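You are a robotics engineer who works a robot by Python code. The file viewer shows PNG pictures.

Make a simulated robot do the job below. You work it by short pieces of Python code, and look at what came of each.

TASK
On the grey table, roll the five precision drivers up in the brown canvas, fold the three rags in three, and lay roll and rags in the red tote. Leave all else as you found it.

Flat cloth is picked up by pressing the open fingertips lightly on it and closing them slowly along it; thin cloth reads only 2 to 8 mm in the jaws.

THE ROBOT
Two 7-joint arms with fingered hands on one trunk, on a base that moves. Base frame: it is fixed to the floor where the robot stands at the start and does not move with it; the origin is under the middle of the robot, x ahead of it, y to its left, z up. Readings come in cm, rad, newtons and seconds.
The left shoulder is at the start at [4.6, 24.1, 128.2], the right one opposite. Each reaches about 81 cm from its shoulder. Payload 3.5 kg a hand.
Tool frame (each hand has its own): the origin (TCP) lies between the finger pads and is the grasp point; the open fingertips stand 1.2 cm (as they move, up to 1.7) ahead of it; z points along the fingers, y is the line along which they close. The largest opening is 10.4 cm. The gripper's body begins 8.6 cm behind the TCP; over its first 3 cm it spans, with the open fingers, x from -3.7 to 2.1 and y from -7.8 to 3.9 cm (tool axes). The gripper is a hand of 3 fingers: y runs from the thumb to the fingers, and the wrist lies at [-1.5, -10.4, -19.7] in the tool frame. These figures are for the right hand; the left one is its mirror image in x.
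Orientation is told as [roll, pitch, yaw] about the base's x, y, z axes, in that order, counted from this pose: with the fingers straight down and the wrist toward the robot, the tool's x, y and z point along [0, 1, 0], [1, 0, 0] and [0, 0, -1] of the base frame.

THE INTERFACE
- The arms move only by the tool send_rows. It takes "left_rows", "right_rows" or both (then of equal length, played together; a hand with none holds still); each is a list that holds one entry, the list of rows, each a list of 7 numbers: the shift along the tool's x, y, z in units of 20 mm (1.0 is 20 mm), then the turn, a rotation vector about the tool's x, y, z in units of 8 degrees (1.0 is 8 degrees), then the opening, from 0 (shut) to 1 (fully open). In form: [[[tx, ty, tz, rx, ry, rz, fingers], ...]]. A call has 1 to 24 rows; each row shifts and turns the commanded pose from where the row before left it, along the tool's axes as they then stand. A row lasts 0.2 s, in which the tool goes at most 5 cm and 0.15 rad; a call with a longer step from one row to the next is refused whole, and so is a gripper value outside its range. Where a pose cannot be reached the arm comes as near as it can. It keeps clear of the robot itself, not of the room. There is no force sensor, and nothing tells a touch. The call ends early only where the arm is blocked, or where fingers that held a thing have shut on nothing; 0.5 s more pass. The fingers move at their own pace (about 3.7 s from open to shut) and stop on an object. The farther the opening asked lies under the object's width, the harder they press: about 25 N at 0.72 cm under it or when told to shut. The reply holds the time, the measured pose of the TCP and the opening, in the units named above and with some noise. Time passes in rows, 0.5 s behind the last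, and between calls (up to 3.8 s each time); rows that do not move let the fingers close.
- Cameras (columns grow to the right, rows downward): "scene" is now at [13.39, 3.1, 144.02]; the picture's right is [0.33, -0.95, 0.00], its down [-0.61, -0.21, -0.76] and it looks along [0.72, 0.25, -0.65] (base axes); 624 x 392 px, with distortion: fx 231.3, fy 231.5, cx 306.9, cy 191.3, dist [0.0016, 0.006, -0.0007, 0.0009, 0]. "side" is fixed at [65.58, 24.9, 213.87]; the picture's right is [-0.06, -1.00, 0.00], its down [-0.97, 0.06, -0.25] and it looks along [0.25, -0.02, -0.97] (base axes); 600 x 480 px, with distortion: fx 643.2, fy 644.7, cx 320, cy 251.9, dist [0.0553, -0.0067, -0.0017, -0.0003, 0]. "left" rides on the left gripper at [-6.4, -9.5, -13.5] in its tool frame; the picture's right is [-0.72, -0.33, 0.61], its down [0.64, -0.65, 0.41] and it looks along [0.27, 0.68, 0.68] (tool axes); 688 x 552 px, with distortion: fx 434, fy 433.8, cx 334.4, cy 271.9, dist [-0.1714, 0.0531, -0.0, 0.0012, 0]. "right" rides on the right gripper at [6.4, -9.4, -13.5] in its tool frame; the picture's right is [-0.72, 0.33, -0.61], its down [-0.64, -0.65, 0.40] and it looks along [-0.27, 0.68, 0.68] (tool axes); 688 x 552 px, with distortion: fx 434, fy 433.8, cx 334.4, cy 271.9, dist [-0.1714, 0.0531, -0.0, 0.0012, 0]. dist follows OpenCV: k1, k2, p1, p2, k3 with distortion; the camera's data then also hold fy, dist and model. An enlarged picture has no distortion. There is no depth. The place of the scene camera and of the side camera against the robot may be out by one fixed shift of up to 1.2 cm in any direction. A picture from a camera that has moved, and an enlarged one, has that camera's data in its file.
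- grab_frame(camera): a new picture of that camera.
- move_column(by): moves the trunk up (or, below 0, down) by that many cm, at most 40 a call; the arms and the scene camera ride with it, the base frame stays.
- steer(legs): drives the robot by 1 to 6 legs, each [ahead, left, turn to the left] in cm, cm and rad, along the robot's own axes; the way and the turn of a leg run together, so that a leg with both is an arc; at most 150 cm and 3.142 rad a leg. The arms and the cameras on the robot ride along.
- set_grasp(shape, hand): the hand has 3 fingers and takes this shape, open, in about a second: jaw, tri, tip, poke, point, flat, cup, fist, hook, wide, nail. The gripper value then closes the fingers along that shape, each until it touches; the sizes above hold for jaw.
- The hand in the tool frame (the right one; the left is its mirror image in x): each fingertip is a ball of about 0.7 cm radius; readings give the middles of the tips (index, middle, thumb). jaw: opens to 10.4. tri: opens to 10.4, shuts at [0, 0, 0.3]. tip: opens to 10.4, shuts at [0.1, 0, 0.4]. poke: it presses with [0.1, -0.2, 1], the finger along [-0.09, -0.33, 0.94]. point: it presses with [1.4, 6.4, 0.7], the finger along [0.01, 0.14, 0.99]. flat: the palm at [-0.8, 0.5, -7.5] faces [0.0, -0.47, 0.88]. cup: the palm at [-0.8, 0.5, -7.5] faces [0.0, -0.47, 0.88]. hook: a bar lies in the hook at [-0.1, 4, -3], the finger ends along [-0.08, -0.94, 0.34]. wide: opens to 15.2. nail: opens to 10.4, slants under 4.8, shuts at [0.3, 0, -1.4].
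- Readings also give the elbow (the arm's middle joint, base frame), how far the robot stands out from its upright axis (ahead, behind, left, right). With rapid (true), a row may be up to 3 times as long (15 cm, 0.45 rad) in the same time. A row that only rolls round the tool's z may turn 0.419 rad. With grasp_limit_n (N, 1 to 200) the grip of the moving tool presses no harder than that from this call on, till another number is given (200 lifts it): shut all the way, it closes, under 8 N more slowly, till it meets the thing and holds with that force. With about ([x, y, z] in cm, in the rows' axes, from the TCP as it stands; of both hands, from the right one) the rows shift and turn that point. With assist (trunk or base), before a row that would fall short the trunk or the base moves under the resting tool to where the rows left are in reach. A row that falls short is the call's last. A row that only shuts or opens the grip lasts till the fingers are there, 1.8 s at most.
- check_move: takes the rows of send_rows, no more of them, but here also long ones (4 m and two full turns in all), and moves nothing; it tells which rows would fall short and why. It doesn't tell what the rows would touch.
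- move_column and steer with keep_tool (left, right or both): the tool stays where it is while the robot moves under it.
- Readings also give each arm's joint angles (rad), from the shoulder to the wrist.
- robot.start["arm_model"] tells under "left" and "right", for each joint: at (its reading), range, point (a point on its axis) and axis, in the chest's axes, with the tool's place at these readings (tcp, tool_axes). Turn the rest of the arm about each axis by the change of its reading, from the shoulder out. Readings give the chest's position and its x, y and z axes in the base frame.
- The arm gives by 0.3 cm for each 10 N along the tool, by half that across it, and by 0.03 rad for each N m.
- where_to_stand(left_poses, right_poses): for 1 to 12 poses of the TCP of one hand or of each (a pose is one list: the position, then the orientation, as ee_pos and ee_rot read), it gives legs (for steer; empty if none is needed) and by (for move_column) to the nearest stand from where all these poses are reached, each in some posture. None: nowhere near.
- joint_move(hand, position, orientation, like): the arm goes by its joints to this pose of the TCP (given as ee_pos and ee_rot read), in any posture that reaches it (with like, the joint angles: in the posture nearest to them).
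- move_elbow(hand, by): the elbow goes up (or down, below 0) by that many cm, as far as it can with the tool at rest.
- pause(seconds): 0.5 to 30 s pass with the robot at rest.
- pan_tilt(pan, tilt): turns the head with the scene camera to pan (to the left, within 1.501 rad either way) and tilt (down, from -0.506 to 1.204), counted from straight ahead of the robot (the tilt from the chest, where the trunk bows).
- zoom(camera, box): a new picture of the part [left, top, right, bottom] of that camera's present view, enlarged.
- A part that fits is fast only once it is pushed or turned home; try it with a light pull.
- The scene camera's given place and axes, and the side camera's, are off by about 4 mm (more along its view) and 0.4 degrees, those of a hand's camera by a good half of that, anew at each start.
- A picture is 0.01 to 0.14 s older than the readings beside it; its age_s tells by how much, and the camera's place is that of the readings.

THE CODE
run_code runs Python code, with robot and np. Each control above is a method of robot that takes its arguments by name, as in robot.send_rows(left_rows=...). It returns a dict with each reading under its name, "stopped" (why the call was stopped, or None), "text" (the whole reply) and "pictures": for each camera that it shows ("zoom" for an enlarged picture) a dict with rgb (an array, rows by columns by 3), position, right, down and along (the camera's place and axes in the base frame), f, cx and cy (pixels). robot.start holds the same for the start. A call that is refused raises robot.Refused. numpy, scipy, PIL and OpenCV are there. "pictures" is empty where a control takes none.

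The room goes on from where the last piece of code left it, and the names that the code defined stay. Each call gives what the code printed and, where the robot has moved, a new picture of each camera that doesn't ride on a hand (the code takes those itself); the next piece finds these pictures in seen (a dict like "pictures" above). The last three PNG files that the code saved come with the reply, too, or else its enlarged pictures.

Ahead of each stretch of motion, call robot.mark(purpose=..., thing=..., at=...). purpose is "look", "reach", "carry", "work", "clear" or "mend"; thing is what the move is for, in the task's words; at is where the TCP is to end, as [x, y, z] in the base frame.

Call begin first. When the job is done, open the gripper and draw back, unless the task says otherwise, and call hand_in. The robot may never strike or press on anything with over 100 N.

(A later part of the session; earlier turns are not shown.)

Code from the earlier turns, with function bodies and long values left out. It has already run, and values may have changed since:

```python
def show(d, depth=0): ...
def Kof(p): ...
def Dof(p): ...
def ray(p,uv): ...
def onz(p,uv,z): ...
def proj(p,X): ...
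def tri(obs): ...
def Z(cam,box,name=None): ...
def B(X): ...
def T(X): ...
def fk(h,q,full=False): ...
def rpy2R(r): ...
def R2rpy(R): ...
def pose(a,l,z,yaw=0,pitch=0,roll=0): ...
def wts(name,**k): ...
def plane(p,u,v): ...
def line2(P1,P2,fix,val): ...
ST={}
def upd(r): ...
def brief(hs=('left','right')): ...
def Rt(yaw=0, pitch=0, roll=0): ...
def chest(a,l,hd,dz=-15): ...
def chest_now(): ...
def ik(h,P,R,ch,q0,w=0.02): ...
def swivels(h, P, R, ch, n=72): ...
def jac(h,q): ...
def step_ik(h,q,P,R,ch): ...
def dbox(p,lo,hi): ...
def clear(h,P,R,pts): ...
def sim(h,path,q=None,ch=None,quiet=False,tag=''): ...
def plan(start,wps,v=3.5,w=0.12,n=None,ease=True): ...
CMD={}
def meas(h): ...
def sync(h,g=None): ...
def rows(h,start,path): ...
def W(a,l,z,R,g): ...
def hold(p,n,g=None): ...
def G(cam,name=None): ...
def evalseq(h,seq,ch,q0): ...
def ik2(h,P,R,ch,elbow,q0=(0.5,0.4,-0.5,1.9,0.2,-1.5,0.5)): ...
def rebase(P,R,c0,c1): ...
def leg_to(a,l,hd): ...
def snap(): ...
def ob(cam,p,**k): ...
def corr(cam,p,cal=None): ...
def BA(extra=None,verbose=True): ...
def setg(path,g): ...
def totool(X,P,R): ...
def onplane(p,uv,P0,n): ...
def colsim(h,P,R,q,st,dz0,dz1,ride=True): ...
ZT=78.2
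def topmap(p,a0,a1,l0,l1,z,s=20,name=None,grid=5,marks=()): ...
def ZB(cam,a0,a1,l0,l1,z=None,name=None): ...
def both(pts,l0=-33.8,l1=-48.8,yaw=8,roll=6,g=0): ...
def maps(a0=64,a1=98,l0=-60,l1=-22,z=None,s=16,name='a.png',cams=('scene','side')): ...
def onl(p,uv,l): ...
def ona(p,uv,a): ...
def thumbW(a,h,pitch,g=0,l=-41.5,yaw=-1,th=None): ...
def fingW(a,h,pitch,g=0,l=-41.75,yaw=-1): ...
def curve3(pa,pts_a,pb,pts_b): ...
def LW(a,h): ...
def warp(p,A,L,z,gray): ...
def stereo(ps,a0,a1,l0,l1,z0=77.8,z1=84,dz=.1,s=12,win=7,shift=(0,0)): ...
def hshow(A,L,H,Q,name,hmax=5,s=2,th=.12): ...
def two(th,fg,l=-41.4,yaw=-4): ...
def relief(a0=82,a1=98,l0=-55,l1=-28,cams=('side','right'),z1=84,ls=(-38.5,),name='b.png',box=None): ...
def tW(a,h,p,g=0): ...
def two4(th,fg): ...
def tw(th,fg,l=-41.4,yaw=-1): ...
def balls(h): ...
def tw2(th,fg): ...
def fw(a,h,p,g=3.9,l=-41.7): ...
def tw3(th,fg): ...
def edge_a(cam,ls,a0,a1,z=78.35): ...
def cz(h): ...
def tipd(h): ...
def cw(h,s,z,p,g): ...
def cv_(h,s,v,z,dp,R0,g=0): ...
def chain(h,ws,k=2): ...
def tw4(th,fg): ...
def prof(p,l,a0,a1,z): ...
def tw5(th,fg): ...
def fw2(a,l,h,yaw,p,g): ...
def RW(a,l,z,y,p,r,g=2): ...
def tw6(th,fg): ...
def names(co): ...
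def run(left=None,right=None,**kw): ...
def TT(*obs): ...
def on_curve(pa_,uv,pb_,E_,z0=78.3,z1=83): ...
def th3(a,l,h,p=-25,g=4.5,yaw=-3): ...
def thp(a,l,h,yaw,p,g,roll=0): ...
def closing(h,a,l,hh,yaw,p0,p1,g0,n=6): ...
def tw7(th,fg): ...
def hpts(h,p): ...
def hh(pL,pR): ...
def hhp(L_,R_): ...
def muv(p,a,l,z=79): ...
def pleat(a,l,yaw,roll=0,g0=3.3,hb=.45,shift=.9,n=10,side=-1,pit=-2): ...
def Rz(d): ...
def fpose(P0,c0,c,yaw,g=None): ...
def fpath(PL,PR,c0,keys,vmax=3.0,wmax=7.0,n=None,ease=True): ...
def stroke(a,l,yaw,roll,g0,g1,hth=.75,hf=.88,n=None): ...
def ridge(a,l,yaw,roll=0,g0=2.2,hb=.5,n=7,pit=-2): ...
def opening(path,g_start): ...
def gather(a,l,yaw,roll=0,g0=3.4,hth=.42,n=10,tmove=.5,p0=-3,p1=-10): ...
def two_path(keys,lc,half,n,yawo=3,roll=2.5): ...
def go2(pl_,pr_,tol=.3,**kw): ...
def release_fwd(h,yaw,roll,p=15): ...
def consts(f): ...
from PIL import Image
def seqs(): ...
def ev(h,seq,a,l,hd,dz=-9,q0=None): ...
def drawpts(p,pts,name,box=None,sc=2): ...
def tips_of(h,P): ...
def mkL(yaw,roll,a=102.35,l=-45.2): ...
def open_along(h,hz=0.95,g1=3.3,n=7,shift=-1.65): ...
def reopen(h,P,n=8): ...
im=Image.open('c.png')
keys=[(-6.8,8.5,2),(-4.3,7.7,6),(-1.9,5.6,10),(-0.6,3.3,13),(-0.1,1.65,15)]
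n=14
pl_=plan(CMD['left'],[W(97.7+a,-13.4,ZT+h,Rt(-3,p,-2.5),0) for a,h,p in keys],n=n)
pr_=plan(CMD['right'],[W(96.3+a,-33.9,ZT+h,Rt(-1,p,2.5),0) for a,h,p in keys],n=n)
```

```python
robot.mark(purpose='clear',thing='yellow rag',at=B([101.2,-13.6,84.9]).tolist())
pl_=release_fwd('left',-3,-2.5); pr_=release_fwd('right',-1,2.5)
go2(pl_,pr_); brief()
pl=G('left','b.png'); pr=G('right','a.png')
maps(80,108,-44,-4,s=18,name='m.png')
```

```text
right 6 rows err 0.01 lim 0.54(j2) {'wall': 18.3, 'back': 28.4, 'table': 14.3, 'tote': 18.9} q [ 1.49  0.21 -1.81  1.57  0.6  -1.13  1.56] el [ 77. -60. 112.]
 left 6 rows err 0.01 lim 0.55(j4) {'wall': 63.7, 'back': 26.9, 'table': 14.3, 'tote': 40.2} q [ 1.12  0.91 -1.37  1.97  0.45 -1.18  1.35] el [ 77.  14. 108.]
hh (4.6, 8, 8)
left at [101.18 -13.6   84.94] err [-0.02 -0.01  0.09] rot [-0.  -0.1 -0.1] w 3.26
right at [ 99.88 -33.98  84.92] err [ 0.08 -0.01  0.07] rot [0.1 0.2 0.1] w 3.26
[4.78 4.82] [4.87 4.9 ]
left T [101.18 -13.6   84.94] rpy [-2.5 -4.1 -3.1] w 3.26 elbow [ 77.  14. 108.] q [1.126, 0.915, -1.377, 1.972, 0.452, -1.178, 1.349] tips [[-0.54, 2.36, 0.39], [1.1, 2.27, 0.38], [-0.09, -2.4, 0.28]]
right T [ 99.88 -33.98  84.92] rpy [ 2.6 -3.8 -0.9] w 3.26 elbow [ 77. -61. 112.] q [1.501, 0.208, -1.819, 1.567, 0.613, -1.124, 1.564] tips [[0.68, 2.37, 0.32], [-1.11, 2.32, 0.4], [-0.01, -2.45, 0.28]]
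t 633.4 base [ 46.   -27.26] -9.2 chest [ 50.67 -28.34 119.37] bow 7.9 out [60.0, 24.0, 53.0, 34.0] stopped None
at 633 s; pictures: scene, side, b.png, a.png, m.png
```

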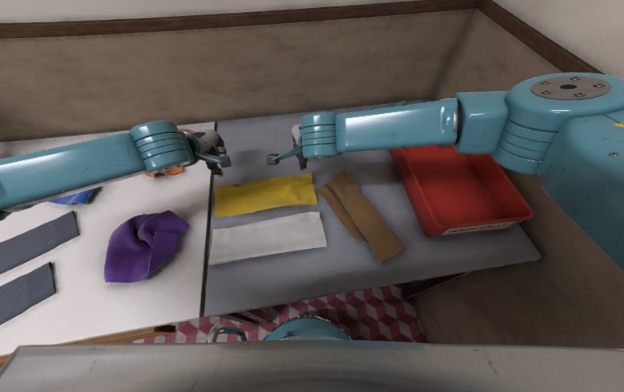

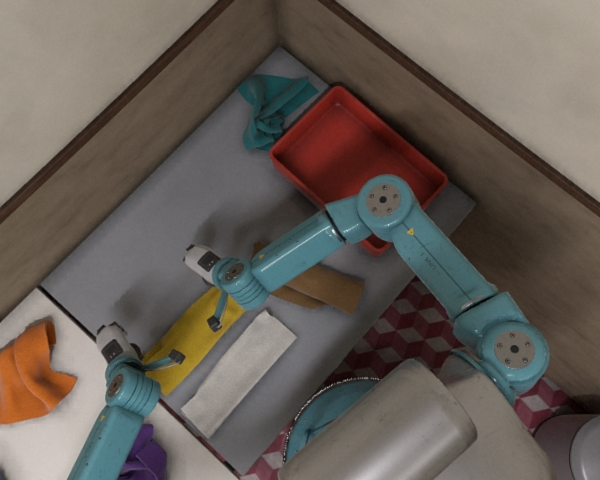

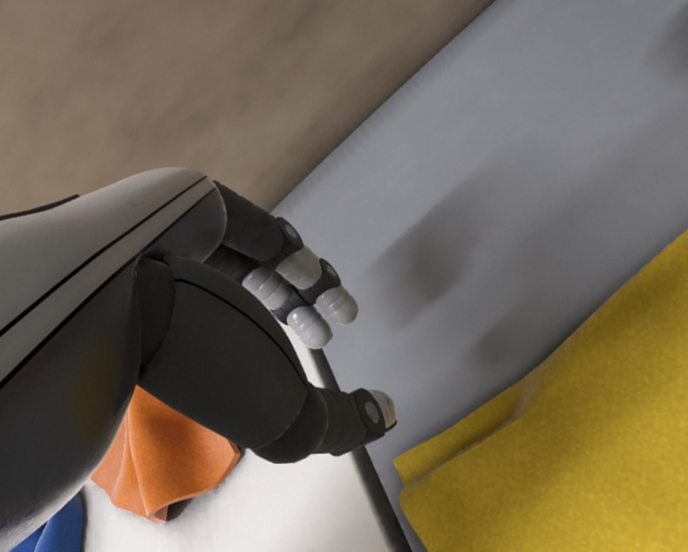

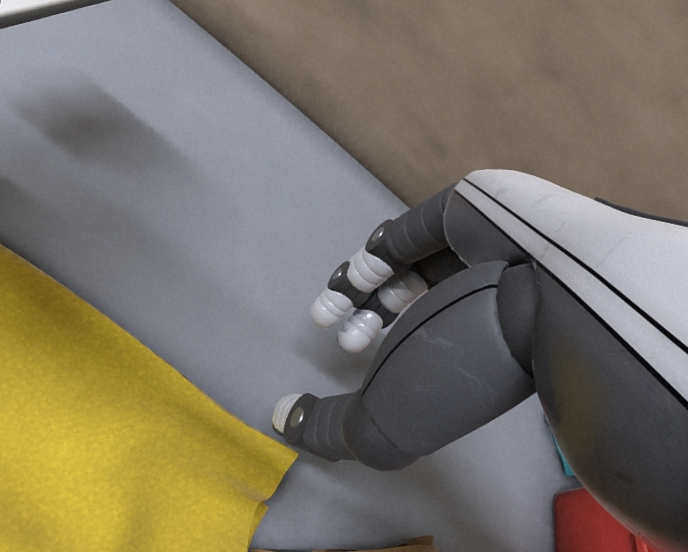

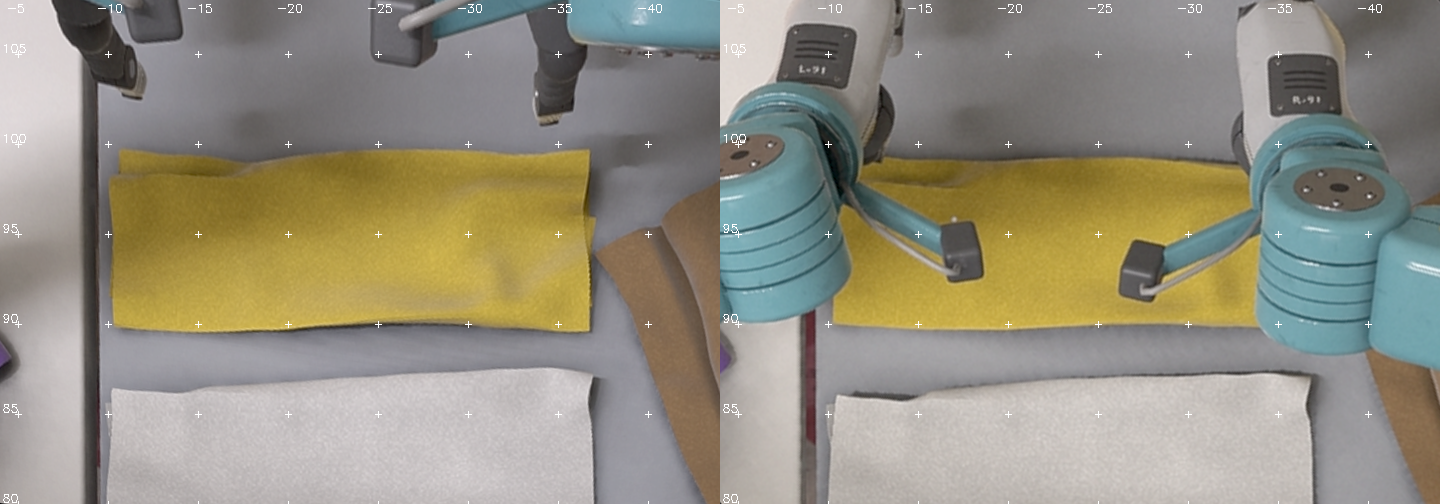

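```python
p2=ZB('side',108,122,-75,-58,name='b.png')
im=Image.open('b.png'); im.resize((im.width*2,im.height*2),Image.LANCZOS).save('b.png')
qR=np.array(ST['right_joint angles'])
for (a,l,hd) in [(49.5,-33,-5),(49.5,-31,0),(49.5,-35,-8),(49.5,-33,0)]:
    for yaw in (0,-25,25):
        seq=[CMD['right'],W(110,-52,90,Rt(yaw/2,-4,0),3.3),W(115.5,-63.5,88,Rt(yaw,-4,0),3.3),W(115.5,-63.5,79.3,Rt(yaw,-2,0),3.3),W(113,-50,84,Rt(yaw,-2,0),0),W(105,-28,82,Rt(yaw+20,-2,0),0)]
        print((a,l,hd),yaw,ev('right',seq,a,l,hd))
```

```text
(49.5, -33, -5) 0 ([0.0, 0.0, 0.0, 0.0, 0.0], {'wall': 3.6, 'back': 14.1, 'table': 12.1, 'tote': 5.2})
(49.5, -33, -5) -25 ([0.0, 0.0, 0.0, 0.0, 0.0], {'wall': 5.8, 'back': 14.0, 'table': 12.1, 'tote': 5.2})
(49.5, -33, -5) 25 ([0.0, 0.0, 0.0, 0.0, 0.0], {'wall': 3.1, 'back': 12.8, 'table': 12.1, 'tote': 5.1})
(49.5, -31, 0) 0 ([0.0, 0.0, 0.0, 0.0, 0.0], {'wall': 3.7, 'back': 14.1, 'table': 12.1, 'tote': 5.2})
(49.5, -31, 0) -25 ([0.0, 0.0, 0.0, 0.0, 0.0], {'wall': 5.6, 'back': 14.0, 'table': 12.1, 'tote': 5.2})
(49.5, -31, 0) 25 ([0.0, 0.0, 0.0, 0.0, 0.0], {'wall': 3.4, 'back': 12.8, 'table': 12.1, 'tote': 5.1})
(49.5, -35, -8) 0 ([0.0, 0.0, 0.0, 0.0, 0.0], {'wall': 3.4, 'back': 14.1, 'table': 12.1, 'tote': 5.2})
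(49.5, -35, -8) -25 ([0.0, 0.0, 0.0, 0.0, 0.0], {'wall': 5.8, 'back': 14.0, 'table': 12.1, 'tote': 5.2})
(49.5, -35, -8) 25 ([0.0, 0.0, 0.0, 0.0, 0.0], {'wall': 2.7, 'back': 12.8, 'table': 12.1, 'tote': 5.1})
(49.5, -33, 0) 0 ([0.0, 0.0, 0.0, 0.0, 0.0], {'wall': 2.4, 'back': 14.1, 'table': 12.1, 'tote': 5.2})
(49.5, -33, 0) -25 ([0.0, 0.0, 0.0, 0.0, 0.0], {'wall': 4.7, 'back': 14.0, 'table': 12.1, 'tote': 5.2})
(49.5, -33, 0) 25 ([0.0, 0.0, 0.0, 0.0, 0.0], {'wall': 2.1, 'back': 12.8, 'table': 12.1, 'tote': 5.1})
at 633 s; pictures: b.png
```

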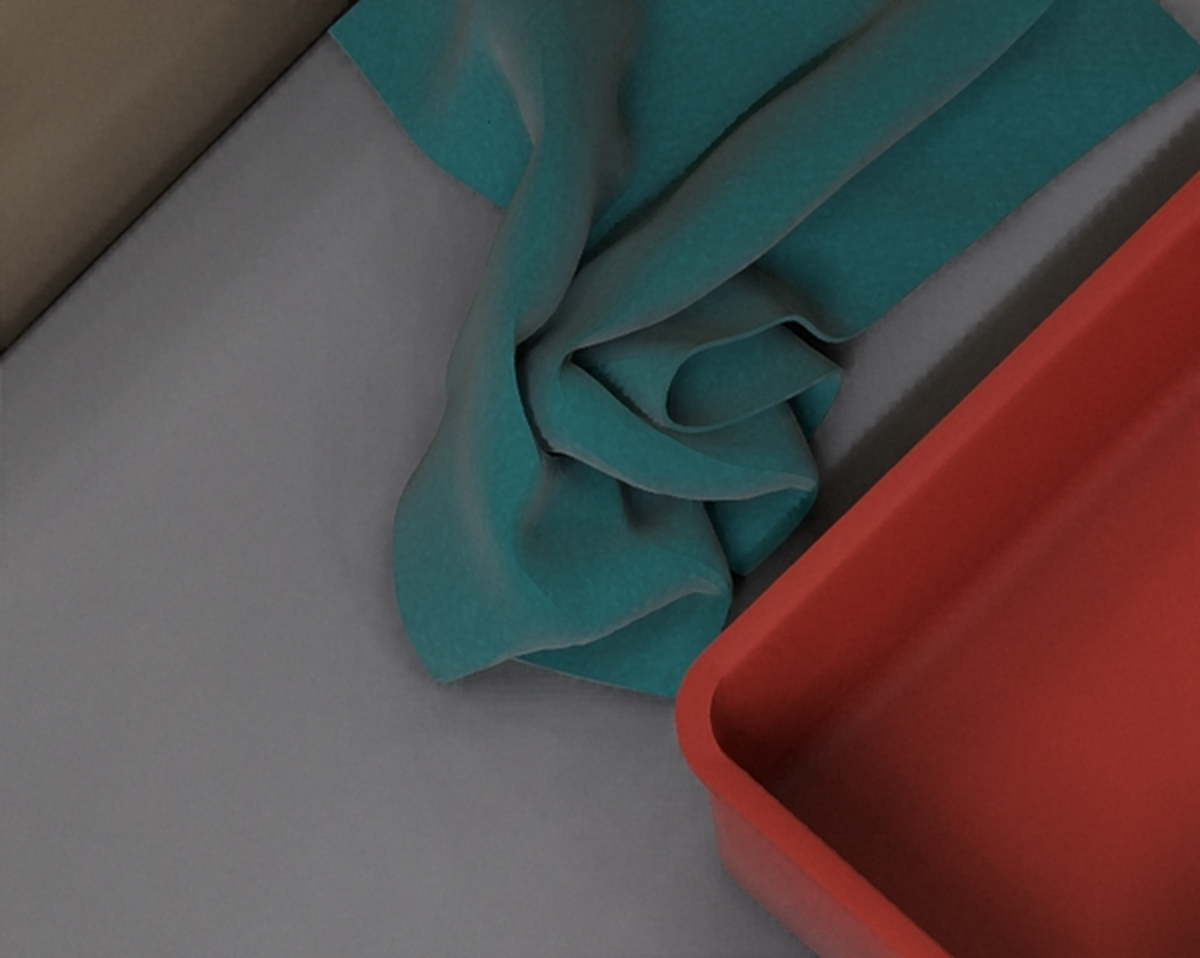

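```python
robot.mark(purpose='reach',thing='teal rag',at=B([115,-63,79.3]).tolist())
r=robot.steer(legs=[leg_to(49.5,-31.5,-7)]); upd(r); sync('left',3.3); sync('right',3.3); brief()
pr_=plan(CMD['right'],[W(105,-46,88,Rt(-12,-4,1),3.3),W(106,-55.5,89,Rt(-28,-4,0),3.3)],v=3)
pl_=plan(CMD['left'],[W(108,-20,85,Rt(-10,-4,-2.5),3.3)],n=len(pr_))
go2(pl_,pr_); brief()
pr=G('right','a.png')
```

```text
left T [103.95 -15.56  84.92] rpy [-2.5 -4.1 -0.8] w 3.26 elbow [ 79.  11. 108.] q [1.124, 0.915, -1.379, 1.972, 0.452, -1.178, 1.349] tips [[-0.54, 2.36, 0.39], [1.1, 2.27, 0.38], [-0.09, -2.4, 0.28]]
right T [103.46 -35.98  84.93] rpy [ 2.6 -3.8  1.3] w 3.26 elbow [ 82. -63. 112.] q [1.501, 0.208, -1.819, 1.566, 0.613, -1.124, 1.564] tips [[0.68, 2.37, 0.32], [-1.11, 2.32, 0.4], [-0.01, -2.45, 0.28]]
t 634.8 base [ 49.12 -31.63] -6.8 chest [ 54.07 -32.27 119.37] bow 7.9 out [60.0, 24.0, 53.0, 34.0] stopped None
 right 9 rows err 0.01 lim 0.63(j2) {'wall': 6.1, 'back': 23.9, 'table': 17.9, 'tote': 15.8} q [ 1.59  0.54 -1.78  1.66  0.71 -1.34  1.7 ] el [ 78. -73. 115.]
 left 9 rows err 0.01 lim 0.55(j4) {'wall': 58.7, 'back': 21.6, 'table': 17.4, 'tote': 36.1} q [ 1.2   0.77 -1.39  1.76  0.56 -1.04  1.14] el [ 82.   8. 108.]
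hh (5.4, 8, 8)
left at [108.05 -20.08  85.03] err [ 0.05 -0.08  0.03] rot [ 0.2  0.2 -0.2] w 3.26
right at [106.08 -55.54  88.99] err [ 0.08 -0.04 -0.01] rot [ 0.1 -0.3  0.2] w 3.26
[4.78 4.82] [4.87 4.9 ]
left T [108.05 -20.08  85.03] rpy [ -2.3  -3.8 -10.2] w 3.26 elbow [ 82.   8. 108.] q [1.196, 0.768, -1.384, 1.759, 0.565, -1.049, 1.131] tips [[-0.54, 2.36, 0.39], [1.1, 2.27, 0.38], [-0.09, -2.4, 0.28]]
right T [106.08 -55.54  88.99] rpy [  0.2  -4.2 -27.8] w 3.26 elbow [ 78. -73. 115.] q [1.585, 0.546, -1.77, 1.66, 0.698, -1.337, 1.693] tips [[0.68, 2.37, 0.32], [-1.11, 2.32, 0.4], [-0.01, -2.45, 0.28]]
t 637.1 base [ 49.14 -31.65] -6.8 chest [ 54.12 -32.31 119.37] bow 7.9 out [65.0, 24.0, 50.0, 44.0] stopped None
at 637 s; pictures: scene, side, a.png
```

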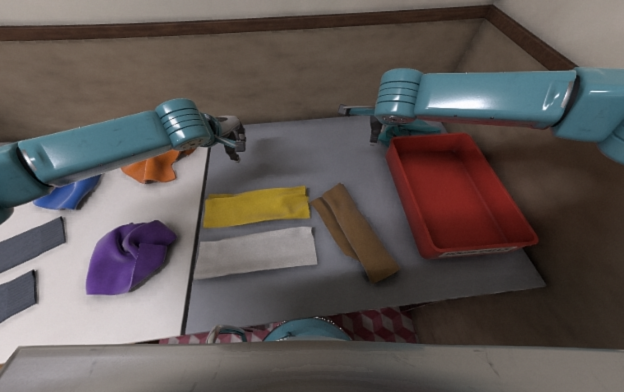

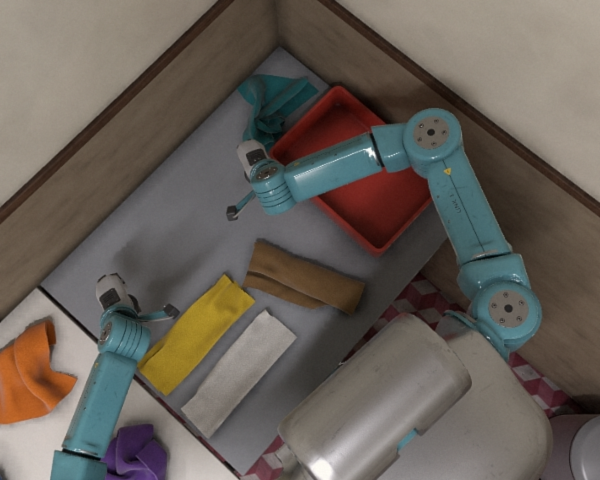

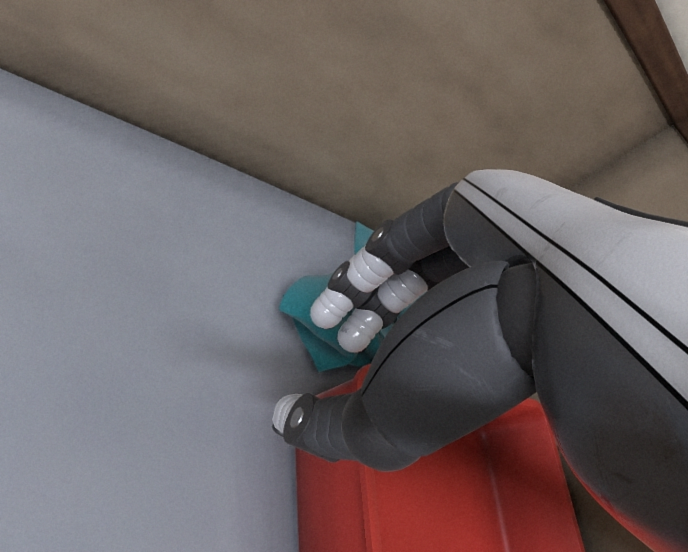

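```python
zr=Z('right',[255,255,405,395],'a.png')
zl=G('left','b.png')
print(np.round(T(onz(pr,(319,371),ZT+0.15)),1),np.round(T(onz(pr,(280,308),ZT+0.5)),1),np.round(T(onz(pr,(295,322),ZT+0.15)),1),np.round(T(onz(pr,(356,222),ZT+0.15)),1))
print(TT((pr,(280,308)),(p2,(443/2,683/2))))
print(np.round(T(onz(p2,(672/2,697/2),ZT+0.15)),1),np.round(T(onz(p2,(510/2,660/2),ZT+0.15)),1),np.round(T(onz(p2,(722/2,640/2),ZT+0.15)),1))
```

```text
[110.1 -64.   78.4] [114.2 -60.6  78.7] [113.6 -62.1  78.4] [126.4 -70.1  78.4]
[114.34 -60.67   0.37]
[110.6 -63.7  78.4] [113.8 -62.   78.4] [110.7 -65.3  78.4]
at 637 s; pictures: a.png, b.png
```

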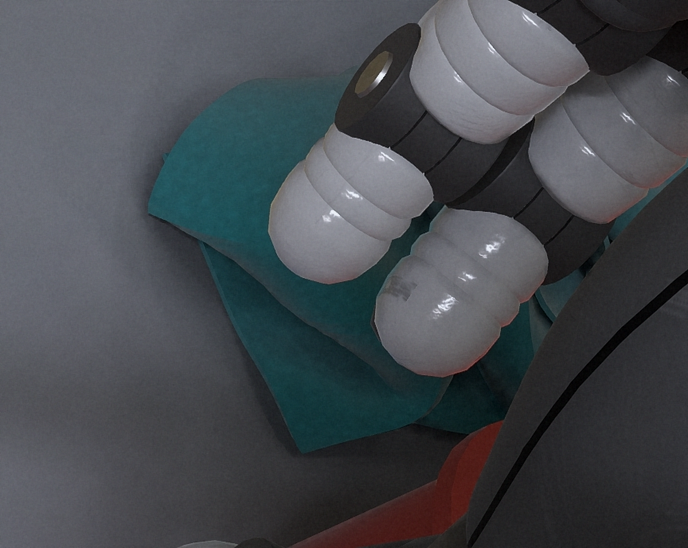

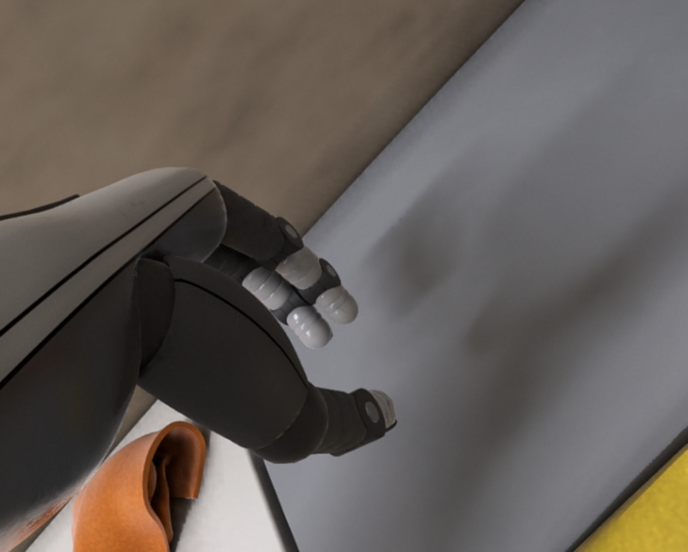

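```python
P,cl=pleat(114.3,-61.9,-45,0,g0=3.3,hb=0.7,shift=0.6)
print(P[0],np.round(tips_of('right',P),1))
robot.mark(purpose='reach',thing='teal rag',at=B(P[0]).tolist())
pr_=plan(CMD['right'],[(P[0]+[-2,1.5,7.5],P[1],3.3),(P[0]+[0,0,3.2],P[1],3.3),P],v=2.4)
Q=cl[-1]
pr_=pr_+cl+hold(Q,1)+plan(Q,[(Q[0]+[0,1.5,2.5],Q[1],0)],n=3)
print(len(pr_))
sim('right',pr_)
pl_=hold(CMD['left'],len(pr_))
print(hhp(pl_,pr_))
```

```text
[115.95 -63.55  79.25] [[118.  -64.8  78.9]
 [116.8 -66.   79. ]
 [114.3 -61.9  78.9]]
24
 right 24 rows err 0.02 lim 0.36(j4) {'wall': 6.5, 'back': 9.9, 'table': 12.0, 'tote': 5.3} q [ 1.43  0.15 -1.72  0.59  0.84 -1.03  1.44] el [ 82. -62. 110.]
(17.8, 8, 8)
at 637 s; pictures: none, as the robot has not moved
```

```python
P,cl=pleat(114.2,-61.7,-55,0,g0=3.0,hb=0.65,shift=0.3,n=9)
print(P[0],np.round(tips_of('right',P),1))
robot.mark(purpose='reach',thing='teal rag',at=B(P[0]).tolist())
pr_=plan(CMD['right'],[(P[0]+[-2,1.5,7.5],P[1],3.0),(P[0]+[0,0,3.2],P[1],3.0),P],v=2.4)
Q=cl[-1]
pr_=pr_+cl+hold(Q,1)+plan(Q,[(Q[0]+[0,1.5,2.5],Q[1],0)],n=3)
pl_=hold(CMD['left'],len(pr_))
go2(pl_,pr_,grasp_limit_n=8); brief(['right'])
pr=G('right','a.png')
```

```text
[115.45 -63.49  79.2 ] [[117.2 -65.   78.9]
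 [115.8 -66.   78.9]
 [114.2 -61.7  78.9]]
 right 23 rows err 0.30 lim 0.04(j4) {'wall': 6.7, 'back': 8.6, 'table': 12.0, 'tote': 5.5} q [ 1.4  -0.12 -1.75  0.08  0.98 -1.01  1.36] el [ 82. -53. 109.]
 left 23 rows err 0.00 lim 0.75(j4) {'wall': 58.7, 'back': 21.6, 'table': 17.5, 'tote': 36.1} q [ 1.19  0.77 -1.38  1.76  0.56 -1.05  1.14] el [ 82.   8. 108.]
hh (17.8, 8, 8)
NOT RUN
right T [106.08 -55.54  88.99] rpy [  0.2  -4.2 -27.8] w 3.26 elbow [ 78. -73. 115.] q [1.585, 0.546, -1.77, 1.66, 0.698, -1.337, 1.693] tips [[0.68, 2.37, 0.32], [-1.11, 2.32, 0.4], [-0.01, -2.45, 0.28]]
t 637.1 base [ 49.14 -31.65] -6.8 chest [ 54.12 -32.31 119.37] bow 7.9 out [65.0, 24.0, 50.0, 44.0] stopped None
at 637 s; pictures: a.png
```

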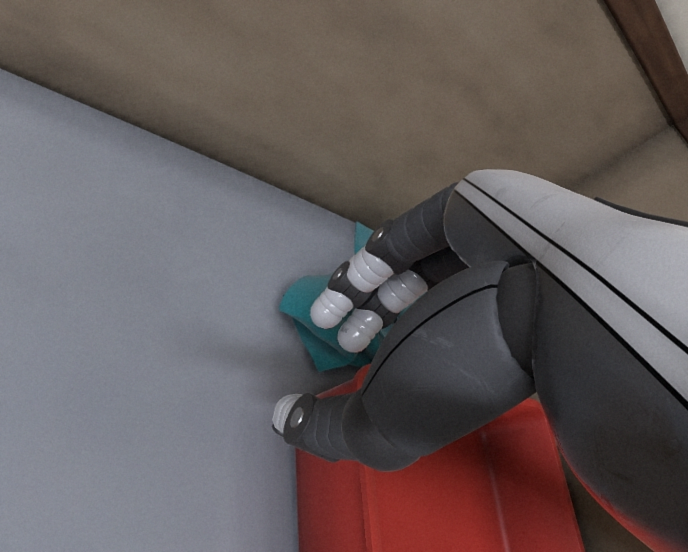

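```python
P,cl=pleat(114.0,-61.9,-50,7,g0=3.0,hb=0.7,shift=0.3,n=9,pit=-4)
print(P[0],np.round(tips_of('right',P),1))
robot.mark(purpose='reach',thing='teal rag',at=B(P[0]).tolist())
pr_=plan(CMD['right'],[(P[0]+[-2,1.5,7.5],P[1],3.0),(P[0]+[0,0,3.2],P[1],3.0),P],v=2.4)
Q=cl[-1]
pr_=pr_+cl+hold(Q,1)+plan(Q,[(Q[0]+[-0.5,1.5,2.5],Q[1],0)],n=3)
pl_=hold(CMD['left'],len(pr_))
go2(pl_,pr_,grasp_limit_n=8); brief(['right'])
pr=G('right','a.png')
```

```text
[115.4  -63.57  79.25] [[117.3 -64.9  79.1]
 [116.  -66.   78.9]
 [114.  -61.8  78.8]]
 right 23 rows err 0.01 lim 0.66(j6) {'wall': 6.2, 'back': 11.3, 'table': 11.5, 'tote': 4.5} q [ 1.42  0.3  -1.72  0.91  0.71 -1.09  1.76] el [ 80. -66. 110.]
 left 23 rows err 0.00 lim 0.75(j4) {'wall': 58.7, 'back': 21.6, 'table': 17.5, 'tote': 36.1} q [ 1.19  0.77 -1.38  1.76  0.56 -1.05  1.14] el [ 82.   8. 108.]
hh (17.9, 8, 8)
left at [108.05 -20.05  85.03] err [ 0.05 -0.05  0.03] rot [ 0.1  0.2 -0.2] w 3.26
right at [115.17 -62.27  81.79] err [0.07 0.02 0.04] rot [ 0.1 -0.1  0.1] w 1.26
[4.78 4.82] [1.76 2.14]
right T [115.17 -62.27  81.79] rpy [  7.1  -4.  -49.9] w 1.26 elbow [ 80. -66. 110.] q [1.417, 0.304, -1.717, 0.902, 0.707, -1.087, 1.756] tips [[0.54, 1.0, 0.16], [-1.08, 1.08, 0.35], [0.08, -0.7, 0.11]]
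t 642.8 base [ 49.14 -31.66] -6.8 chest [ 54.11 -32.31 119.42] bow 7.9 out [73.0, 24.0, 50.0, 37.0] stopped None
at 643 s; pictures: scene, side, a.png
```

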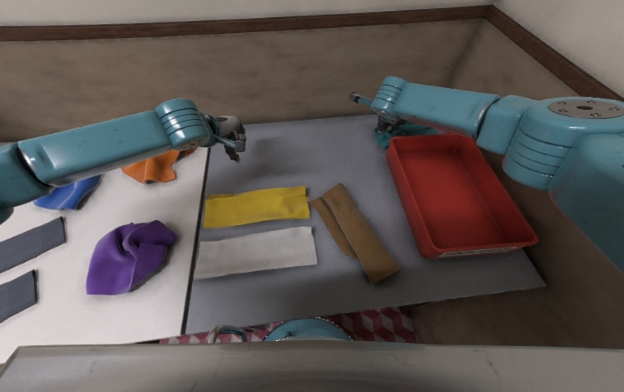

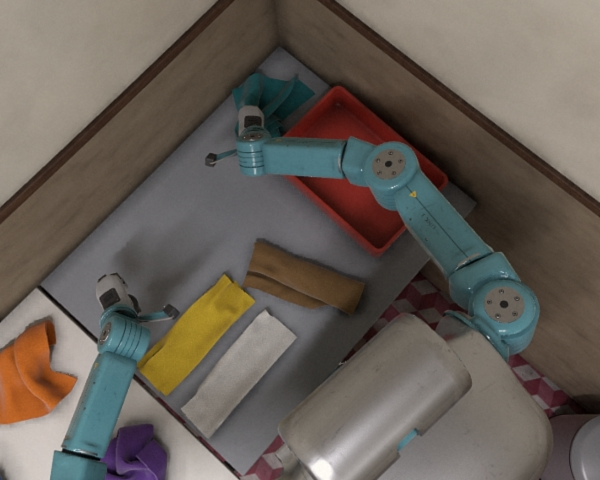

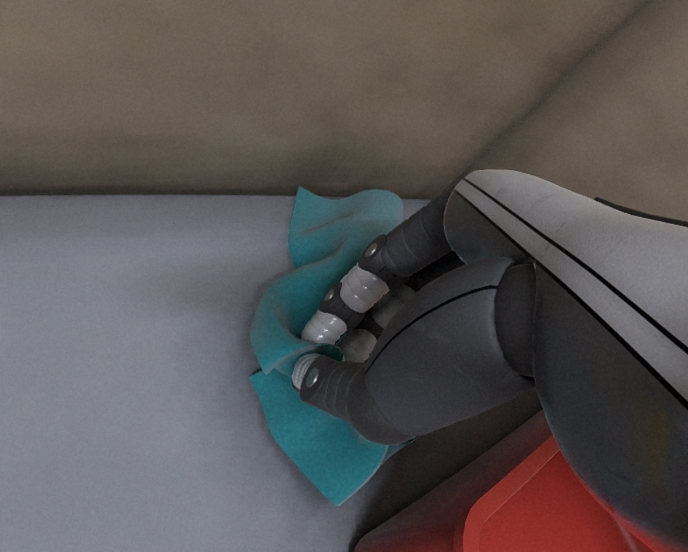

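```python
robot.mark(purpose='work',thing='teal rag',at=B([109,-34,86]).tolist())
pr_=plan(CMD['right'],[W(114.5,-54,86,Rt(-45,-4,6),0),W(113,-43,88,Rt(-35,-4,5),0),W(109,-34,87,Rt(-22,-4,4),0)],v=2.6)
pl_=plan(CMD['left'],[W(109,-13.5,85,Rt(-15,-4,-4),3.3)],n=len(pr_))
go2(pl_,pr_); brief(['right'])
pr=G('right','a.png'); pl=G('left','b.png')
maps(96,128,-72,-20,s=16,name='m.png')
```

```text
right 14 rows err 0.02 lim 0.34(j2) {'wall': 12.8, 'back': 11.9, 'table': 14.7, 'tote': 8.0} q [ 1.5  -0.06 -1.75  1.15  0.7  -1.3   1.72] el [ 83. -55. 112.]
 left 14 rows err 0.01 lim 0.75(j4) {'wall': 59.0, 'back': 20.2, 'table': 17.4, 'tote': 36.4} q [ 1.2   0.95 -1.39  1.72  0.75 -0.8   0.9 ] el [ 79.  12. 110.]
hh (5.5, 8, 8)
left at [109.03 -13.56  85.01] err [ 0.03 -0.06  0.01] rot [0.1 0.1 0. ] w 3.26
right at [109.05 -34.    86.97] err [ 0.05  0.   -0.03] rot [ 0.  -0.2  0.1] w 1.18
[4.78 4.82] [1.66 2.14]
right T [109.05 -34.    86.97] rpy [  4.1  -4.2 -21.9] w 1.18 elbow [ 82. -56. 111.] q [1.447, -0.052, -1.665, 1.152, 0.627, -1.333, 1.676] tips [[0.52, 0.9, 0.19], [-1.08, 1.08, 0.35], [0.08, -0.7, 0.11]]
t 646.3 base [ 49.14 -31.66] -6.8 chest [ 54.11 -32.32 119.44] bow 7.9 out [64.0, 24.0, 54.0, 30.0] stopped None
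at 646 s; pictures: scene, side, a.png, b.png, m.png
```

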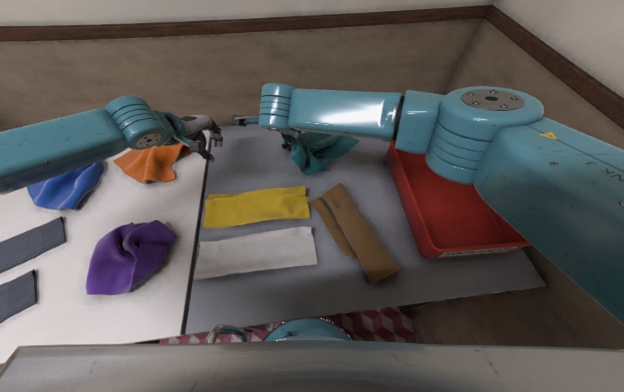

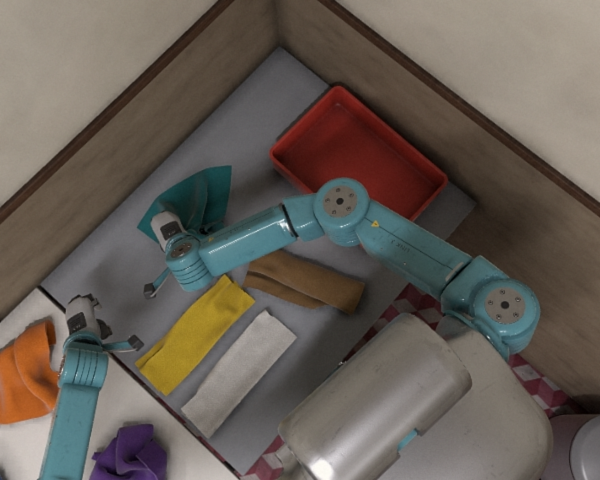

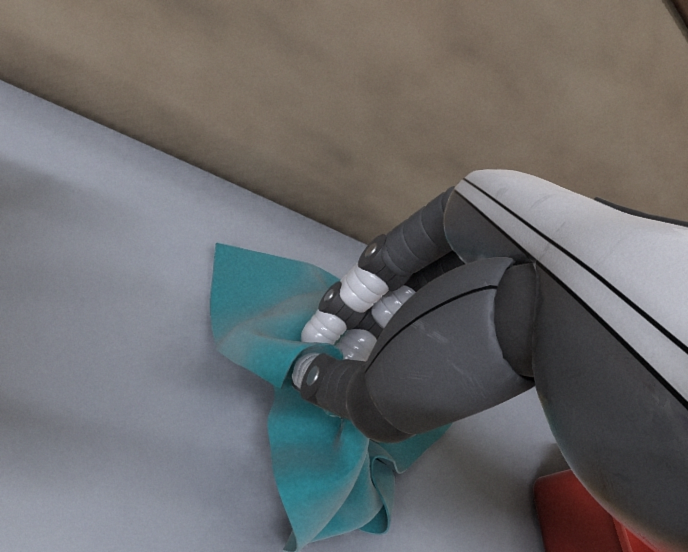

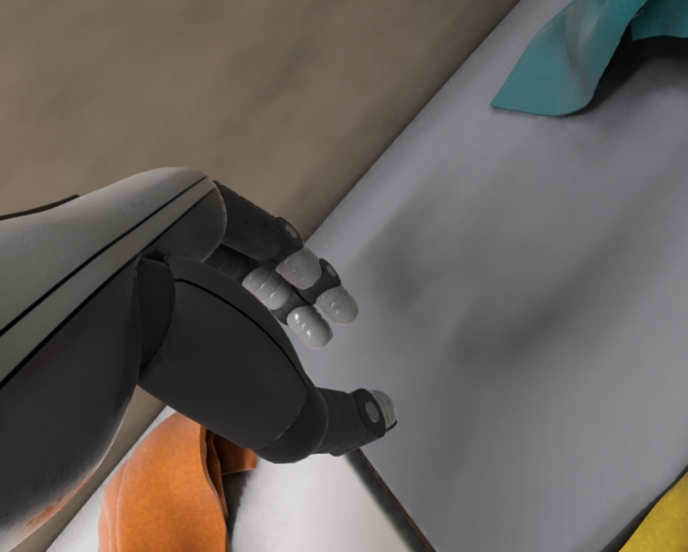

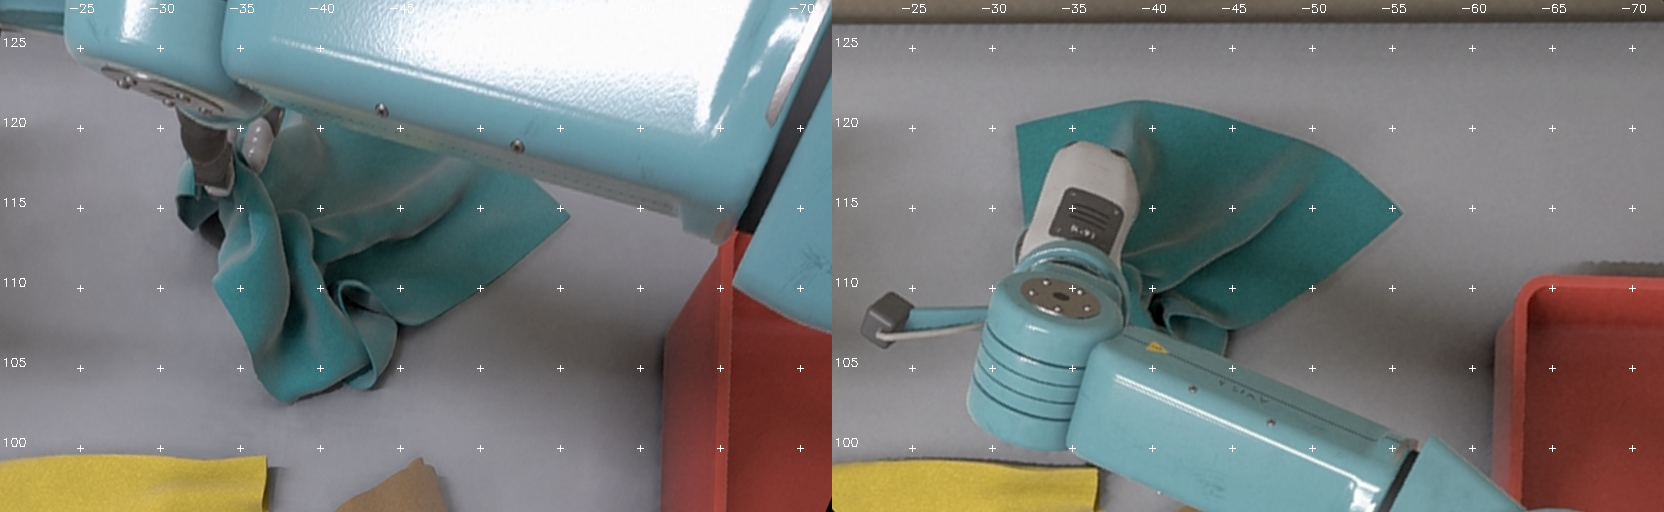

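```python
robot.mark(purpose='work',thing='teal rag',at=B([106,-25,80.2]).tolist())
pr_=plan(CMD['right'],[W(108,-28.5,85,Rt(-16,-4,3),0),W(106,-25.5,80.4,Rt(-8,-3,2),0)],v=2.2)
pl_=plan(CMD['left'],[W(109,-9,87,Rt(-15,-4,-6),3.3)],n=len(pr_))
go2(pl_,pr_); brief(['right'])
pr=G('right','a.png'); pl=G('left','b.png')
maps(96,128,-62,-12,s=16,name='m.png')
```

```text
right 7 rows err 0.02 lim 0.13(j2) {'wall': 22.4, 'back': 21.6, 'table': 13.0, 'tote': 19.5} q [ 1.32 -0.28 -1.76  0.89  0.59 -1.13  1.54] el [ 80. -49. 108.]
 left 7 rows err 0.02 lim 0.79(j4) {'wall': 66.9, 'back': 20.1, 'table': 17.6, 'tote': 44.1} q [ 1.22  1.07 -1.37  1.72  0.93 -0.73  0.74] el [ 77.  14. 112.]
hh (2.5, 8, 8)
left at [109.01  -9.07  87.03] err [ 0.01 -0.07  0.03] rot [-0.1 -0.2  0.1] w 3.26
right at [106.   -25.51  80.39] err [ 0.   -0.01 -0.01] rot [ 0.1 -0.2  0. ] w 1.18
[4.78 4.82] [1.56 2.05]
right T [106.   -25.51  80.39] rpy [ 2.2 -3.2 -8. ] w 1.18 elbow [ 80. -49. 106.] q [1.257, -0.262, -1.635, 0.904, 0.473, -1.161, 1.484] tips [[0.52, 0.9, 0.19], [-1.08, 1.08, 0.35], [0.08, -0.6, 0.18]]
t 648.2 base [ 49.14 -31.66] -6.8 chest [ 54.11 -32.32 119.38] bow 7.9 out [63.0, 24.0, 56.0, 30.0] stopped None
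at 648 s; pictures: scene, side, a.png, b.png, m.png
```

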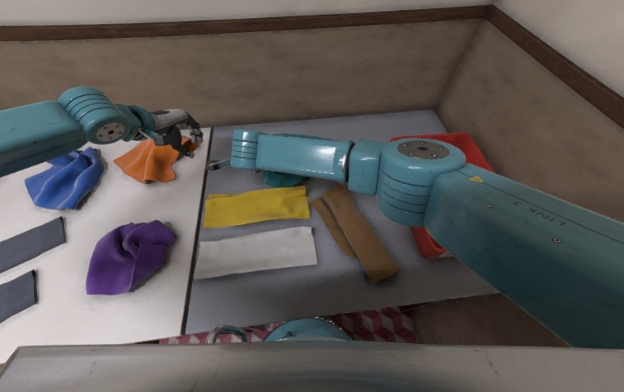

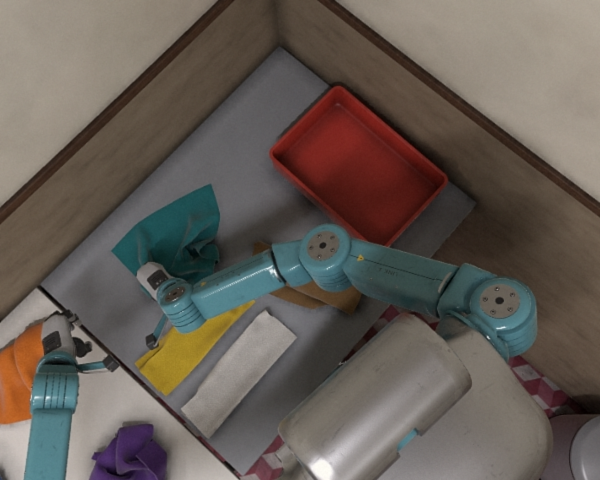

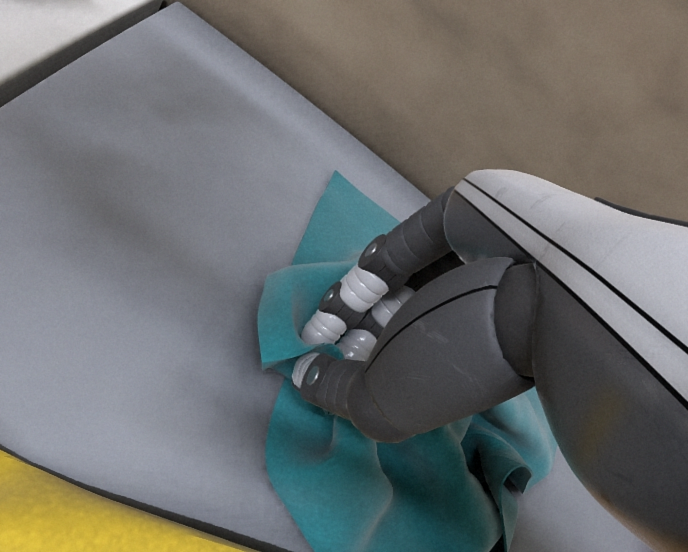

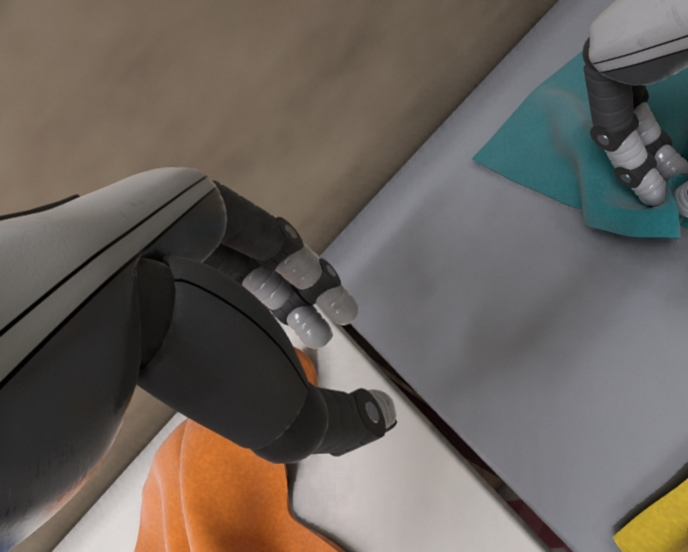

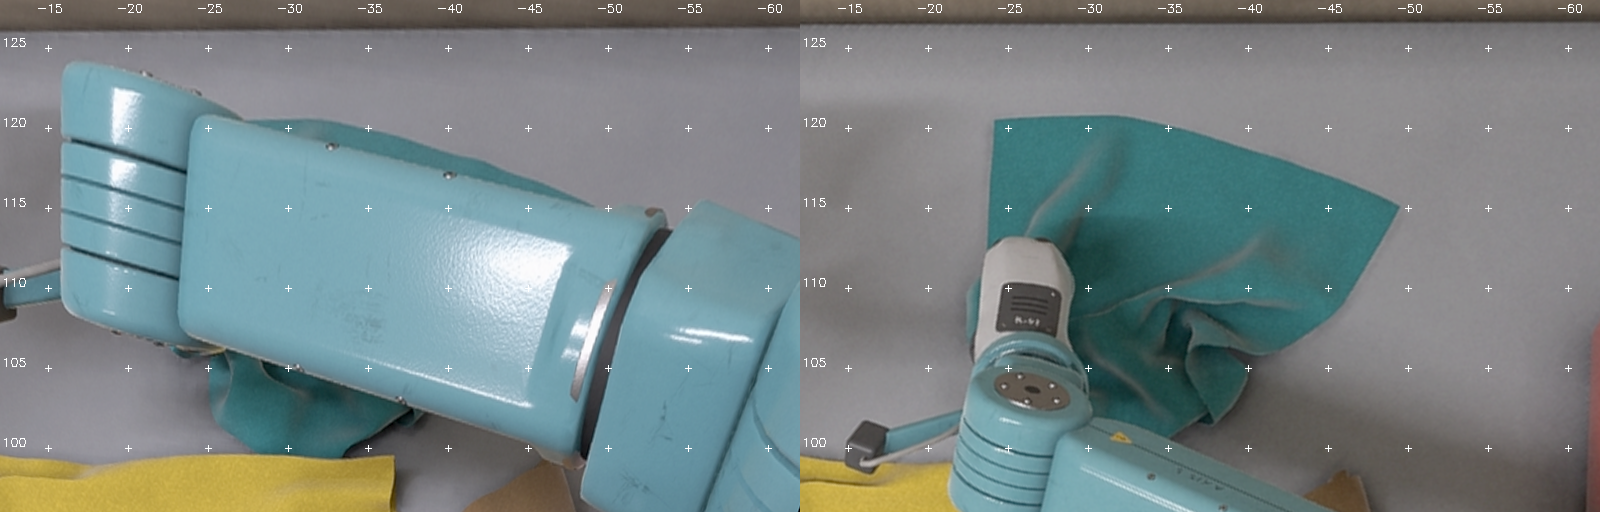

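```python
robot.mark(purpose='reach',thing='teal rag',at=B([111.7,-45,82]).tolist())
P,R,_=CMD['right']
pr_=[(P+[0,0,0.0],R,1.6),(P+[0,0,0.1],R,2.15),(P+[0,0,0.6],R,2.7),(P+[0,0,1.8],R,3.0),(P+[0,-0.3,3.6],R,3.0)]
pr_+=plan(pr_[-1],[W(108,-34,86,Rt(-16,-3,2),3.0),W(110.8,-45,82.5,Rt(-26,-2,2),3.0)],v=3.2)
n=len(pr_)
pl_=hold(CMD['left'],6)+plan(CMD['left'],[W(114,-18,86,Rt(-8,-4,-3),2.4),W(115.5,-23.5,82.5,Rt(-2,-3,-2.5),2.2)],n=n-6)
go2(pl_,pr_); brief()
pr=G('right','a.png'); pl=G('left','b.png')
maps(96,128,-58,-14,s=18,name='m.png')
```

```text
right 13 rows err 0.00 lim 0.13(j2) {'wall': 17.1, 'back': 18.9, 'table': 13.0, 'tote': 16.1} q [ 1.32  0.16 -1.54  1.15  0.54 -1.27  1.54] el [ 81. -62. 108.]
 left 13 rows err 0.01 lim 0.79(j4) {'wall': 53.7, 'back': 14.3, 'table': 15.1, 'tote': 30.6} q [ 1.25  0.48 -1.41  1.28  0.59 -0.99  1.14] el [ 86.  -1. 107.]
hh (1.7, 8, 8)
left at [115.5  -23.56  82.51] err [-0.   -0.06  0.01] rot [-0.1  0.1  0.2] w 2.07
right at [110.8  -45.04  82.5 ] err [-0.   -0.04  0.  ] rot [0.2 0.  0.1] w 2.74
[3.1  3.45] [4.51 4.58]
left T [115.5  -23.56  82.51] rpy [-2.6 -2.9 -1.8] w 2.07 elbow [ 86.  -1. 107.] q [1.25, 0.473, -1.405, 1.281, 0.586, -0.99, 1.14] tips [[-0.54, 1.66, 0.43], [1.09, 1.82, 0.49], [-0.11, -1.4, 0.24]]
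right T [110.8  -45.04  82.5 ] rpy [  2.1  -1.9 -25.9] w 2.74 elbow [ 81. -62. 108.] q [1.312, 0.161, -1.525, 1.154, 0.531, -1.264, 1.527] tips [[0.57, 2.25, 0.4], [-1.11, 2.22, 0.35], [0.0, -2.22, 0.32]]
t 651.7 base [ 49.14 -31.65] -6.8 chest [ 54.11 -32.31 119.42] bow 7.9 out [70.0, 24.0, 42.0, 33.0] stopped None
at 652 s; pictures: scene, side, a.png, b.png, m.png
```

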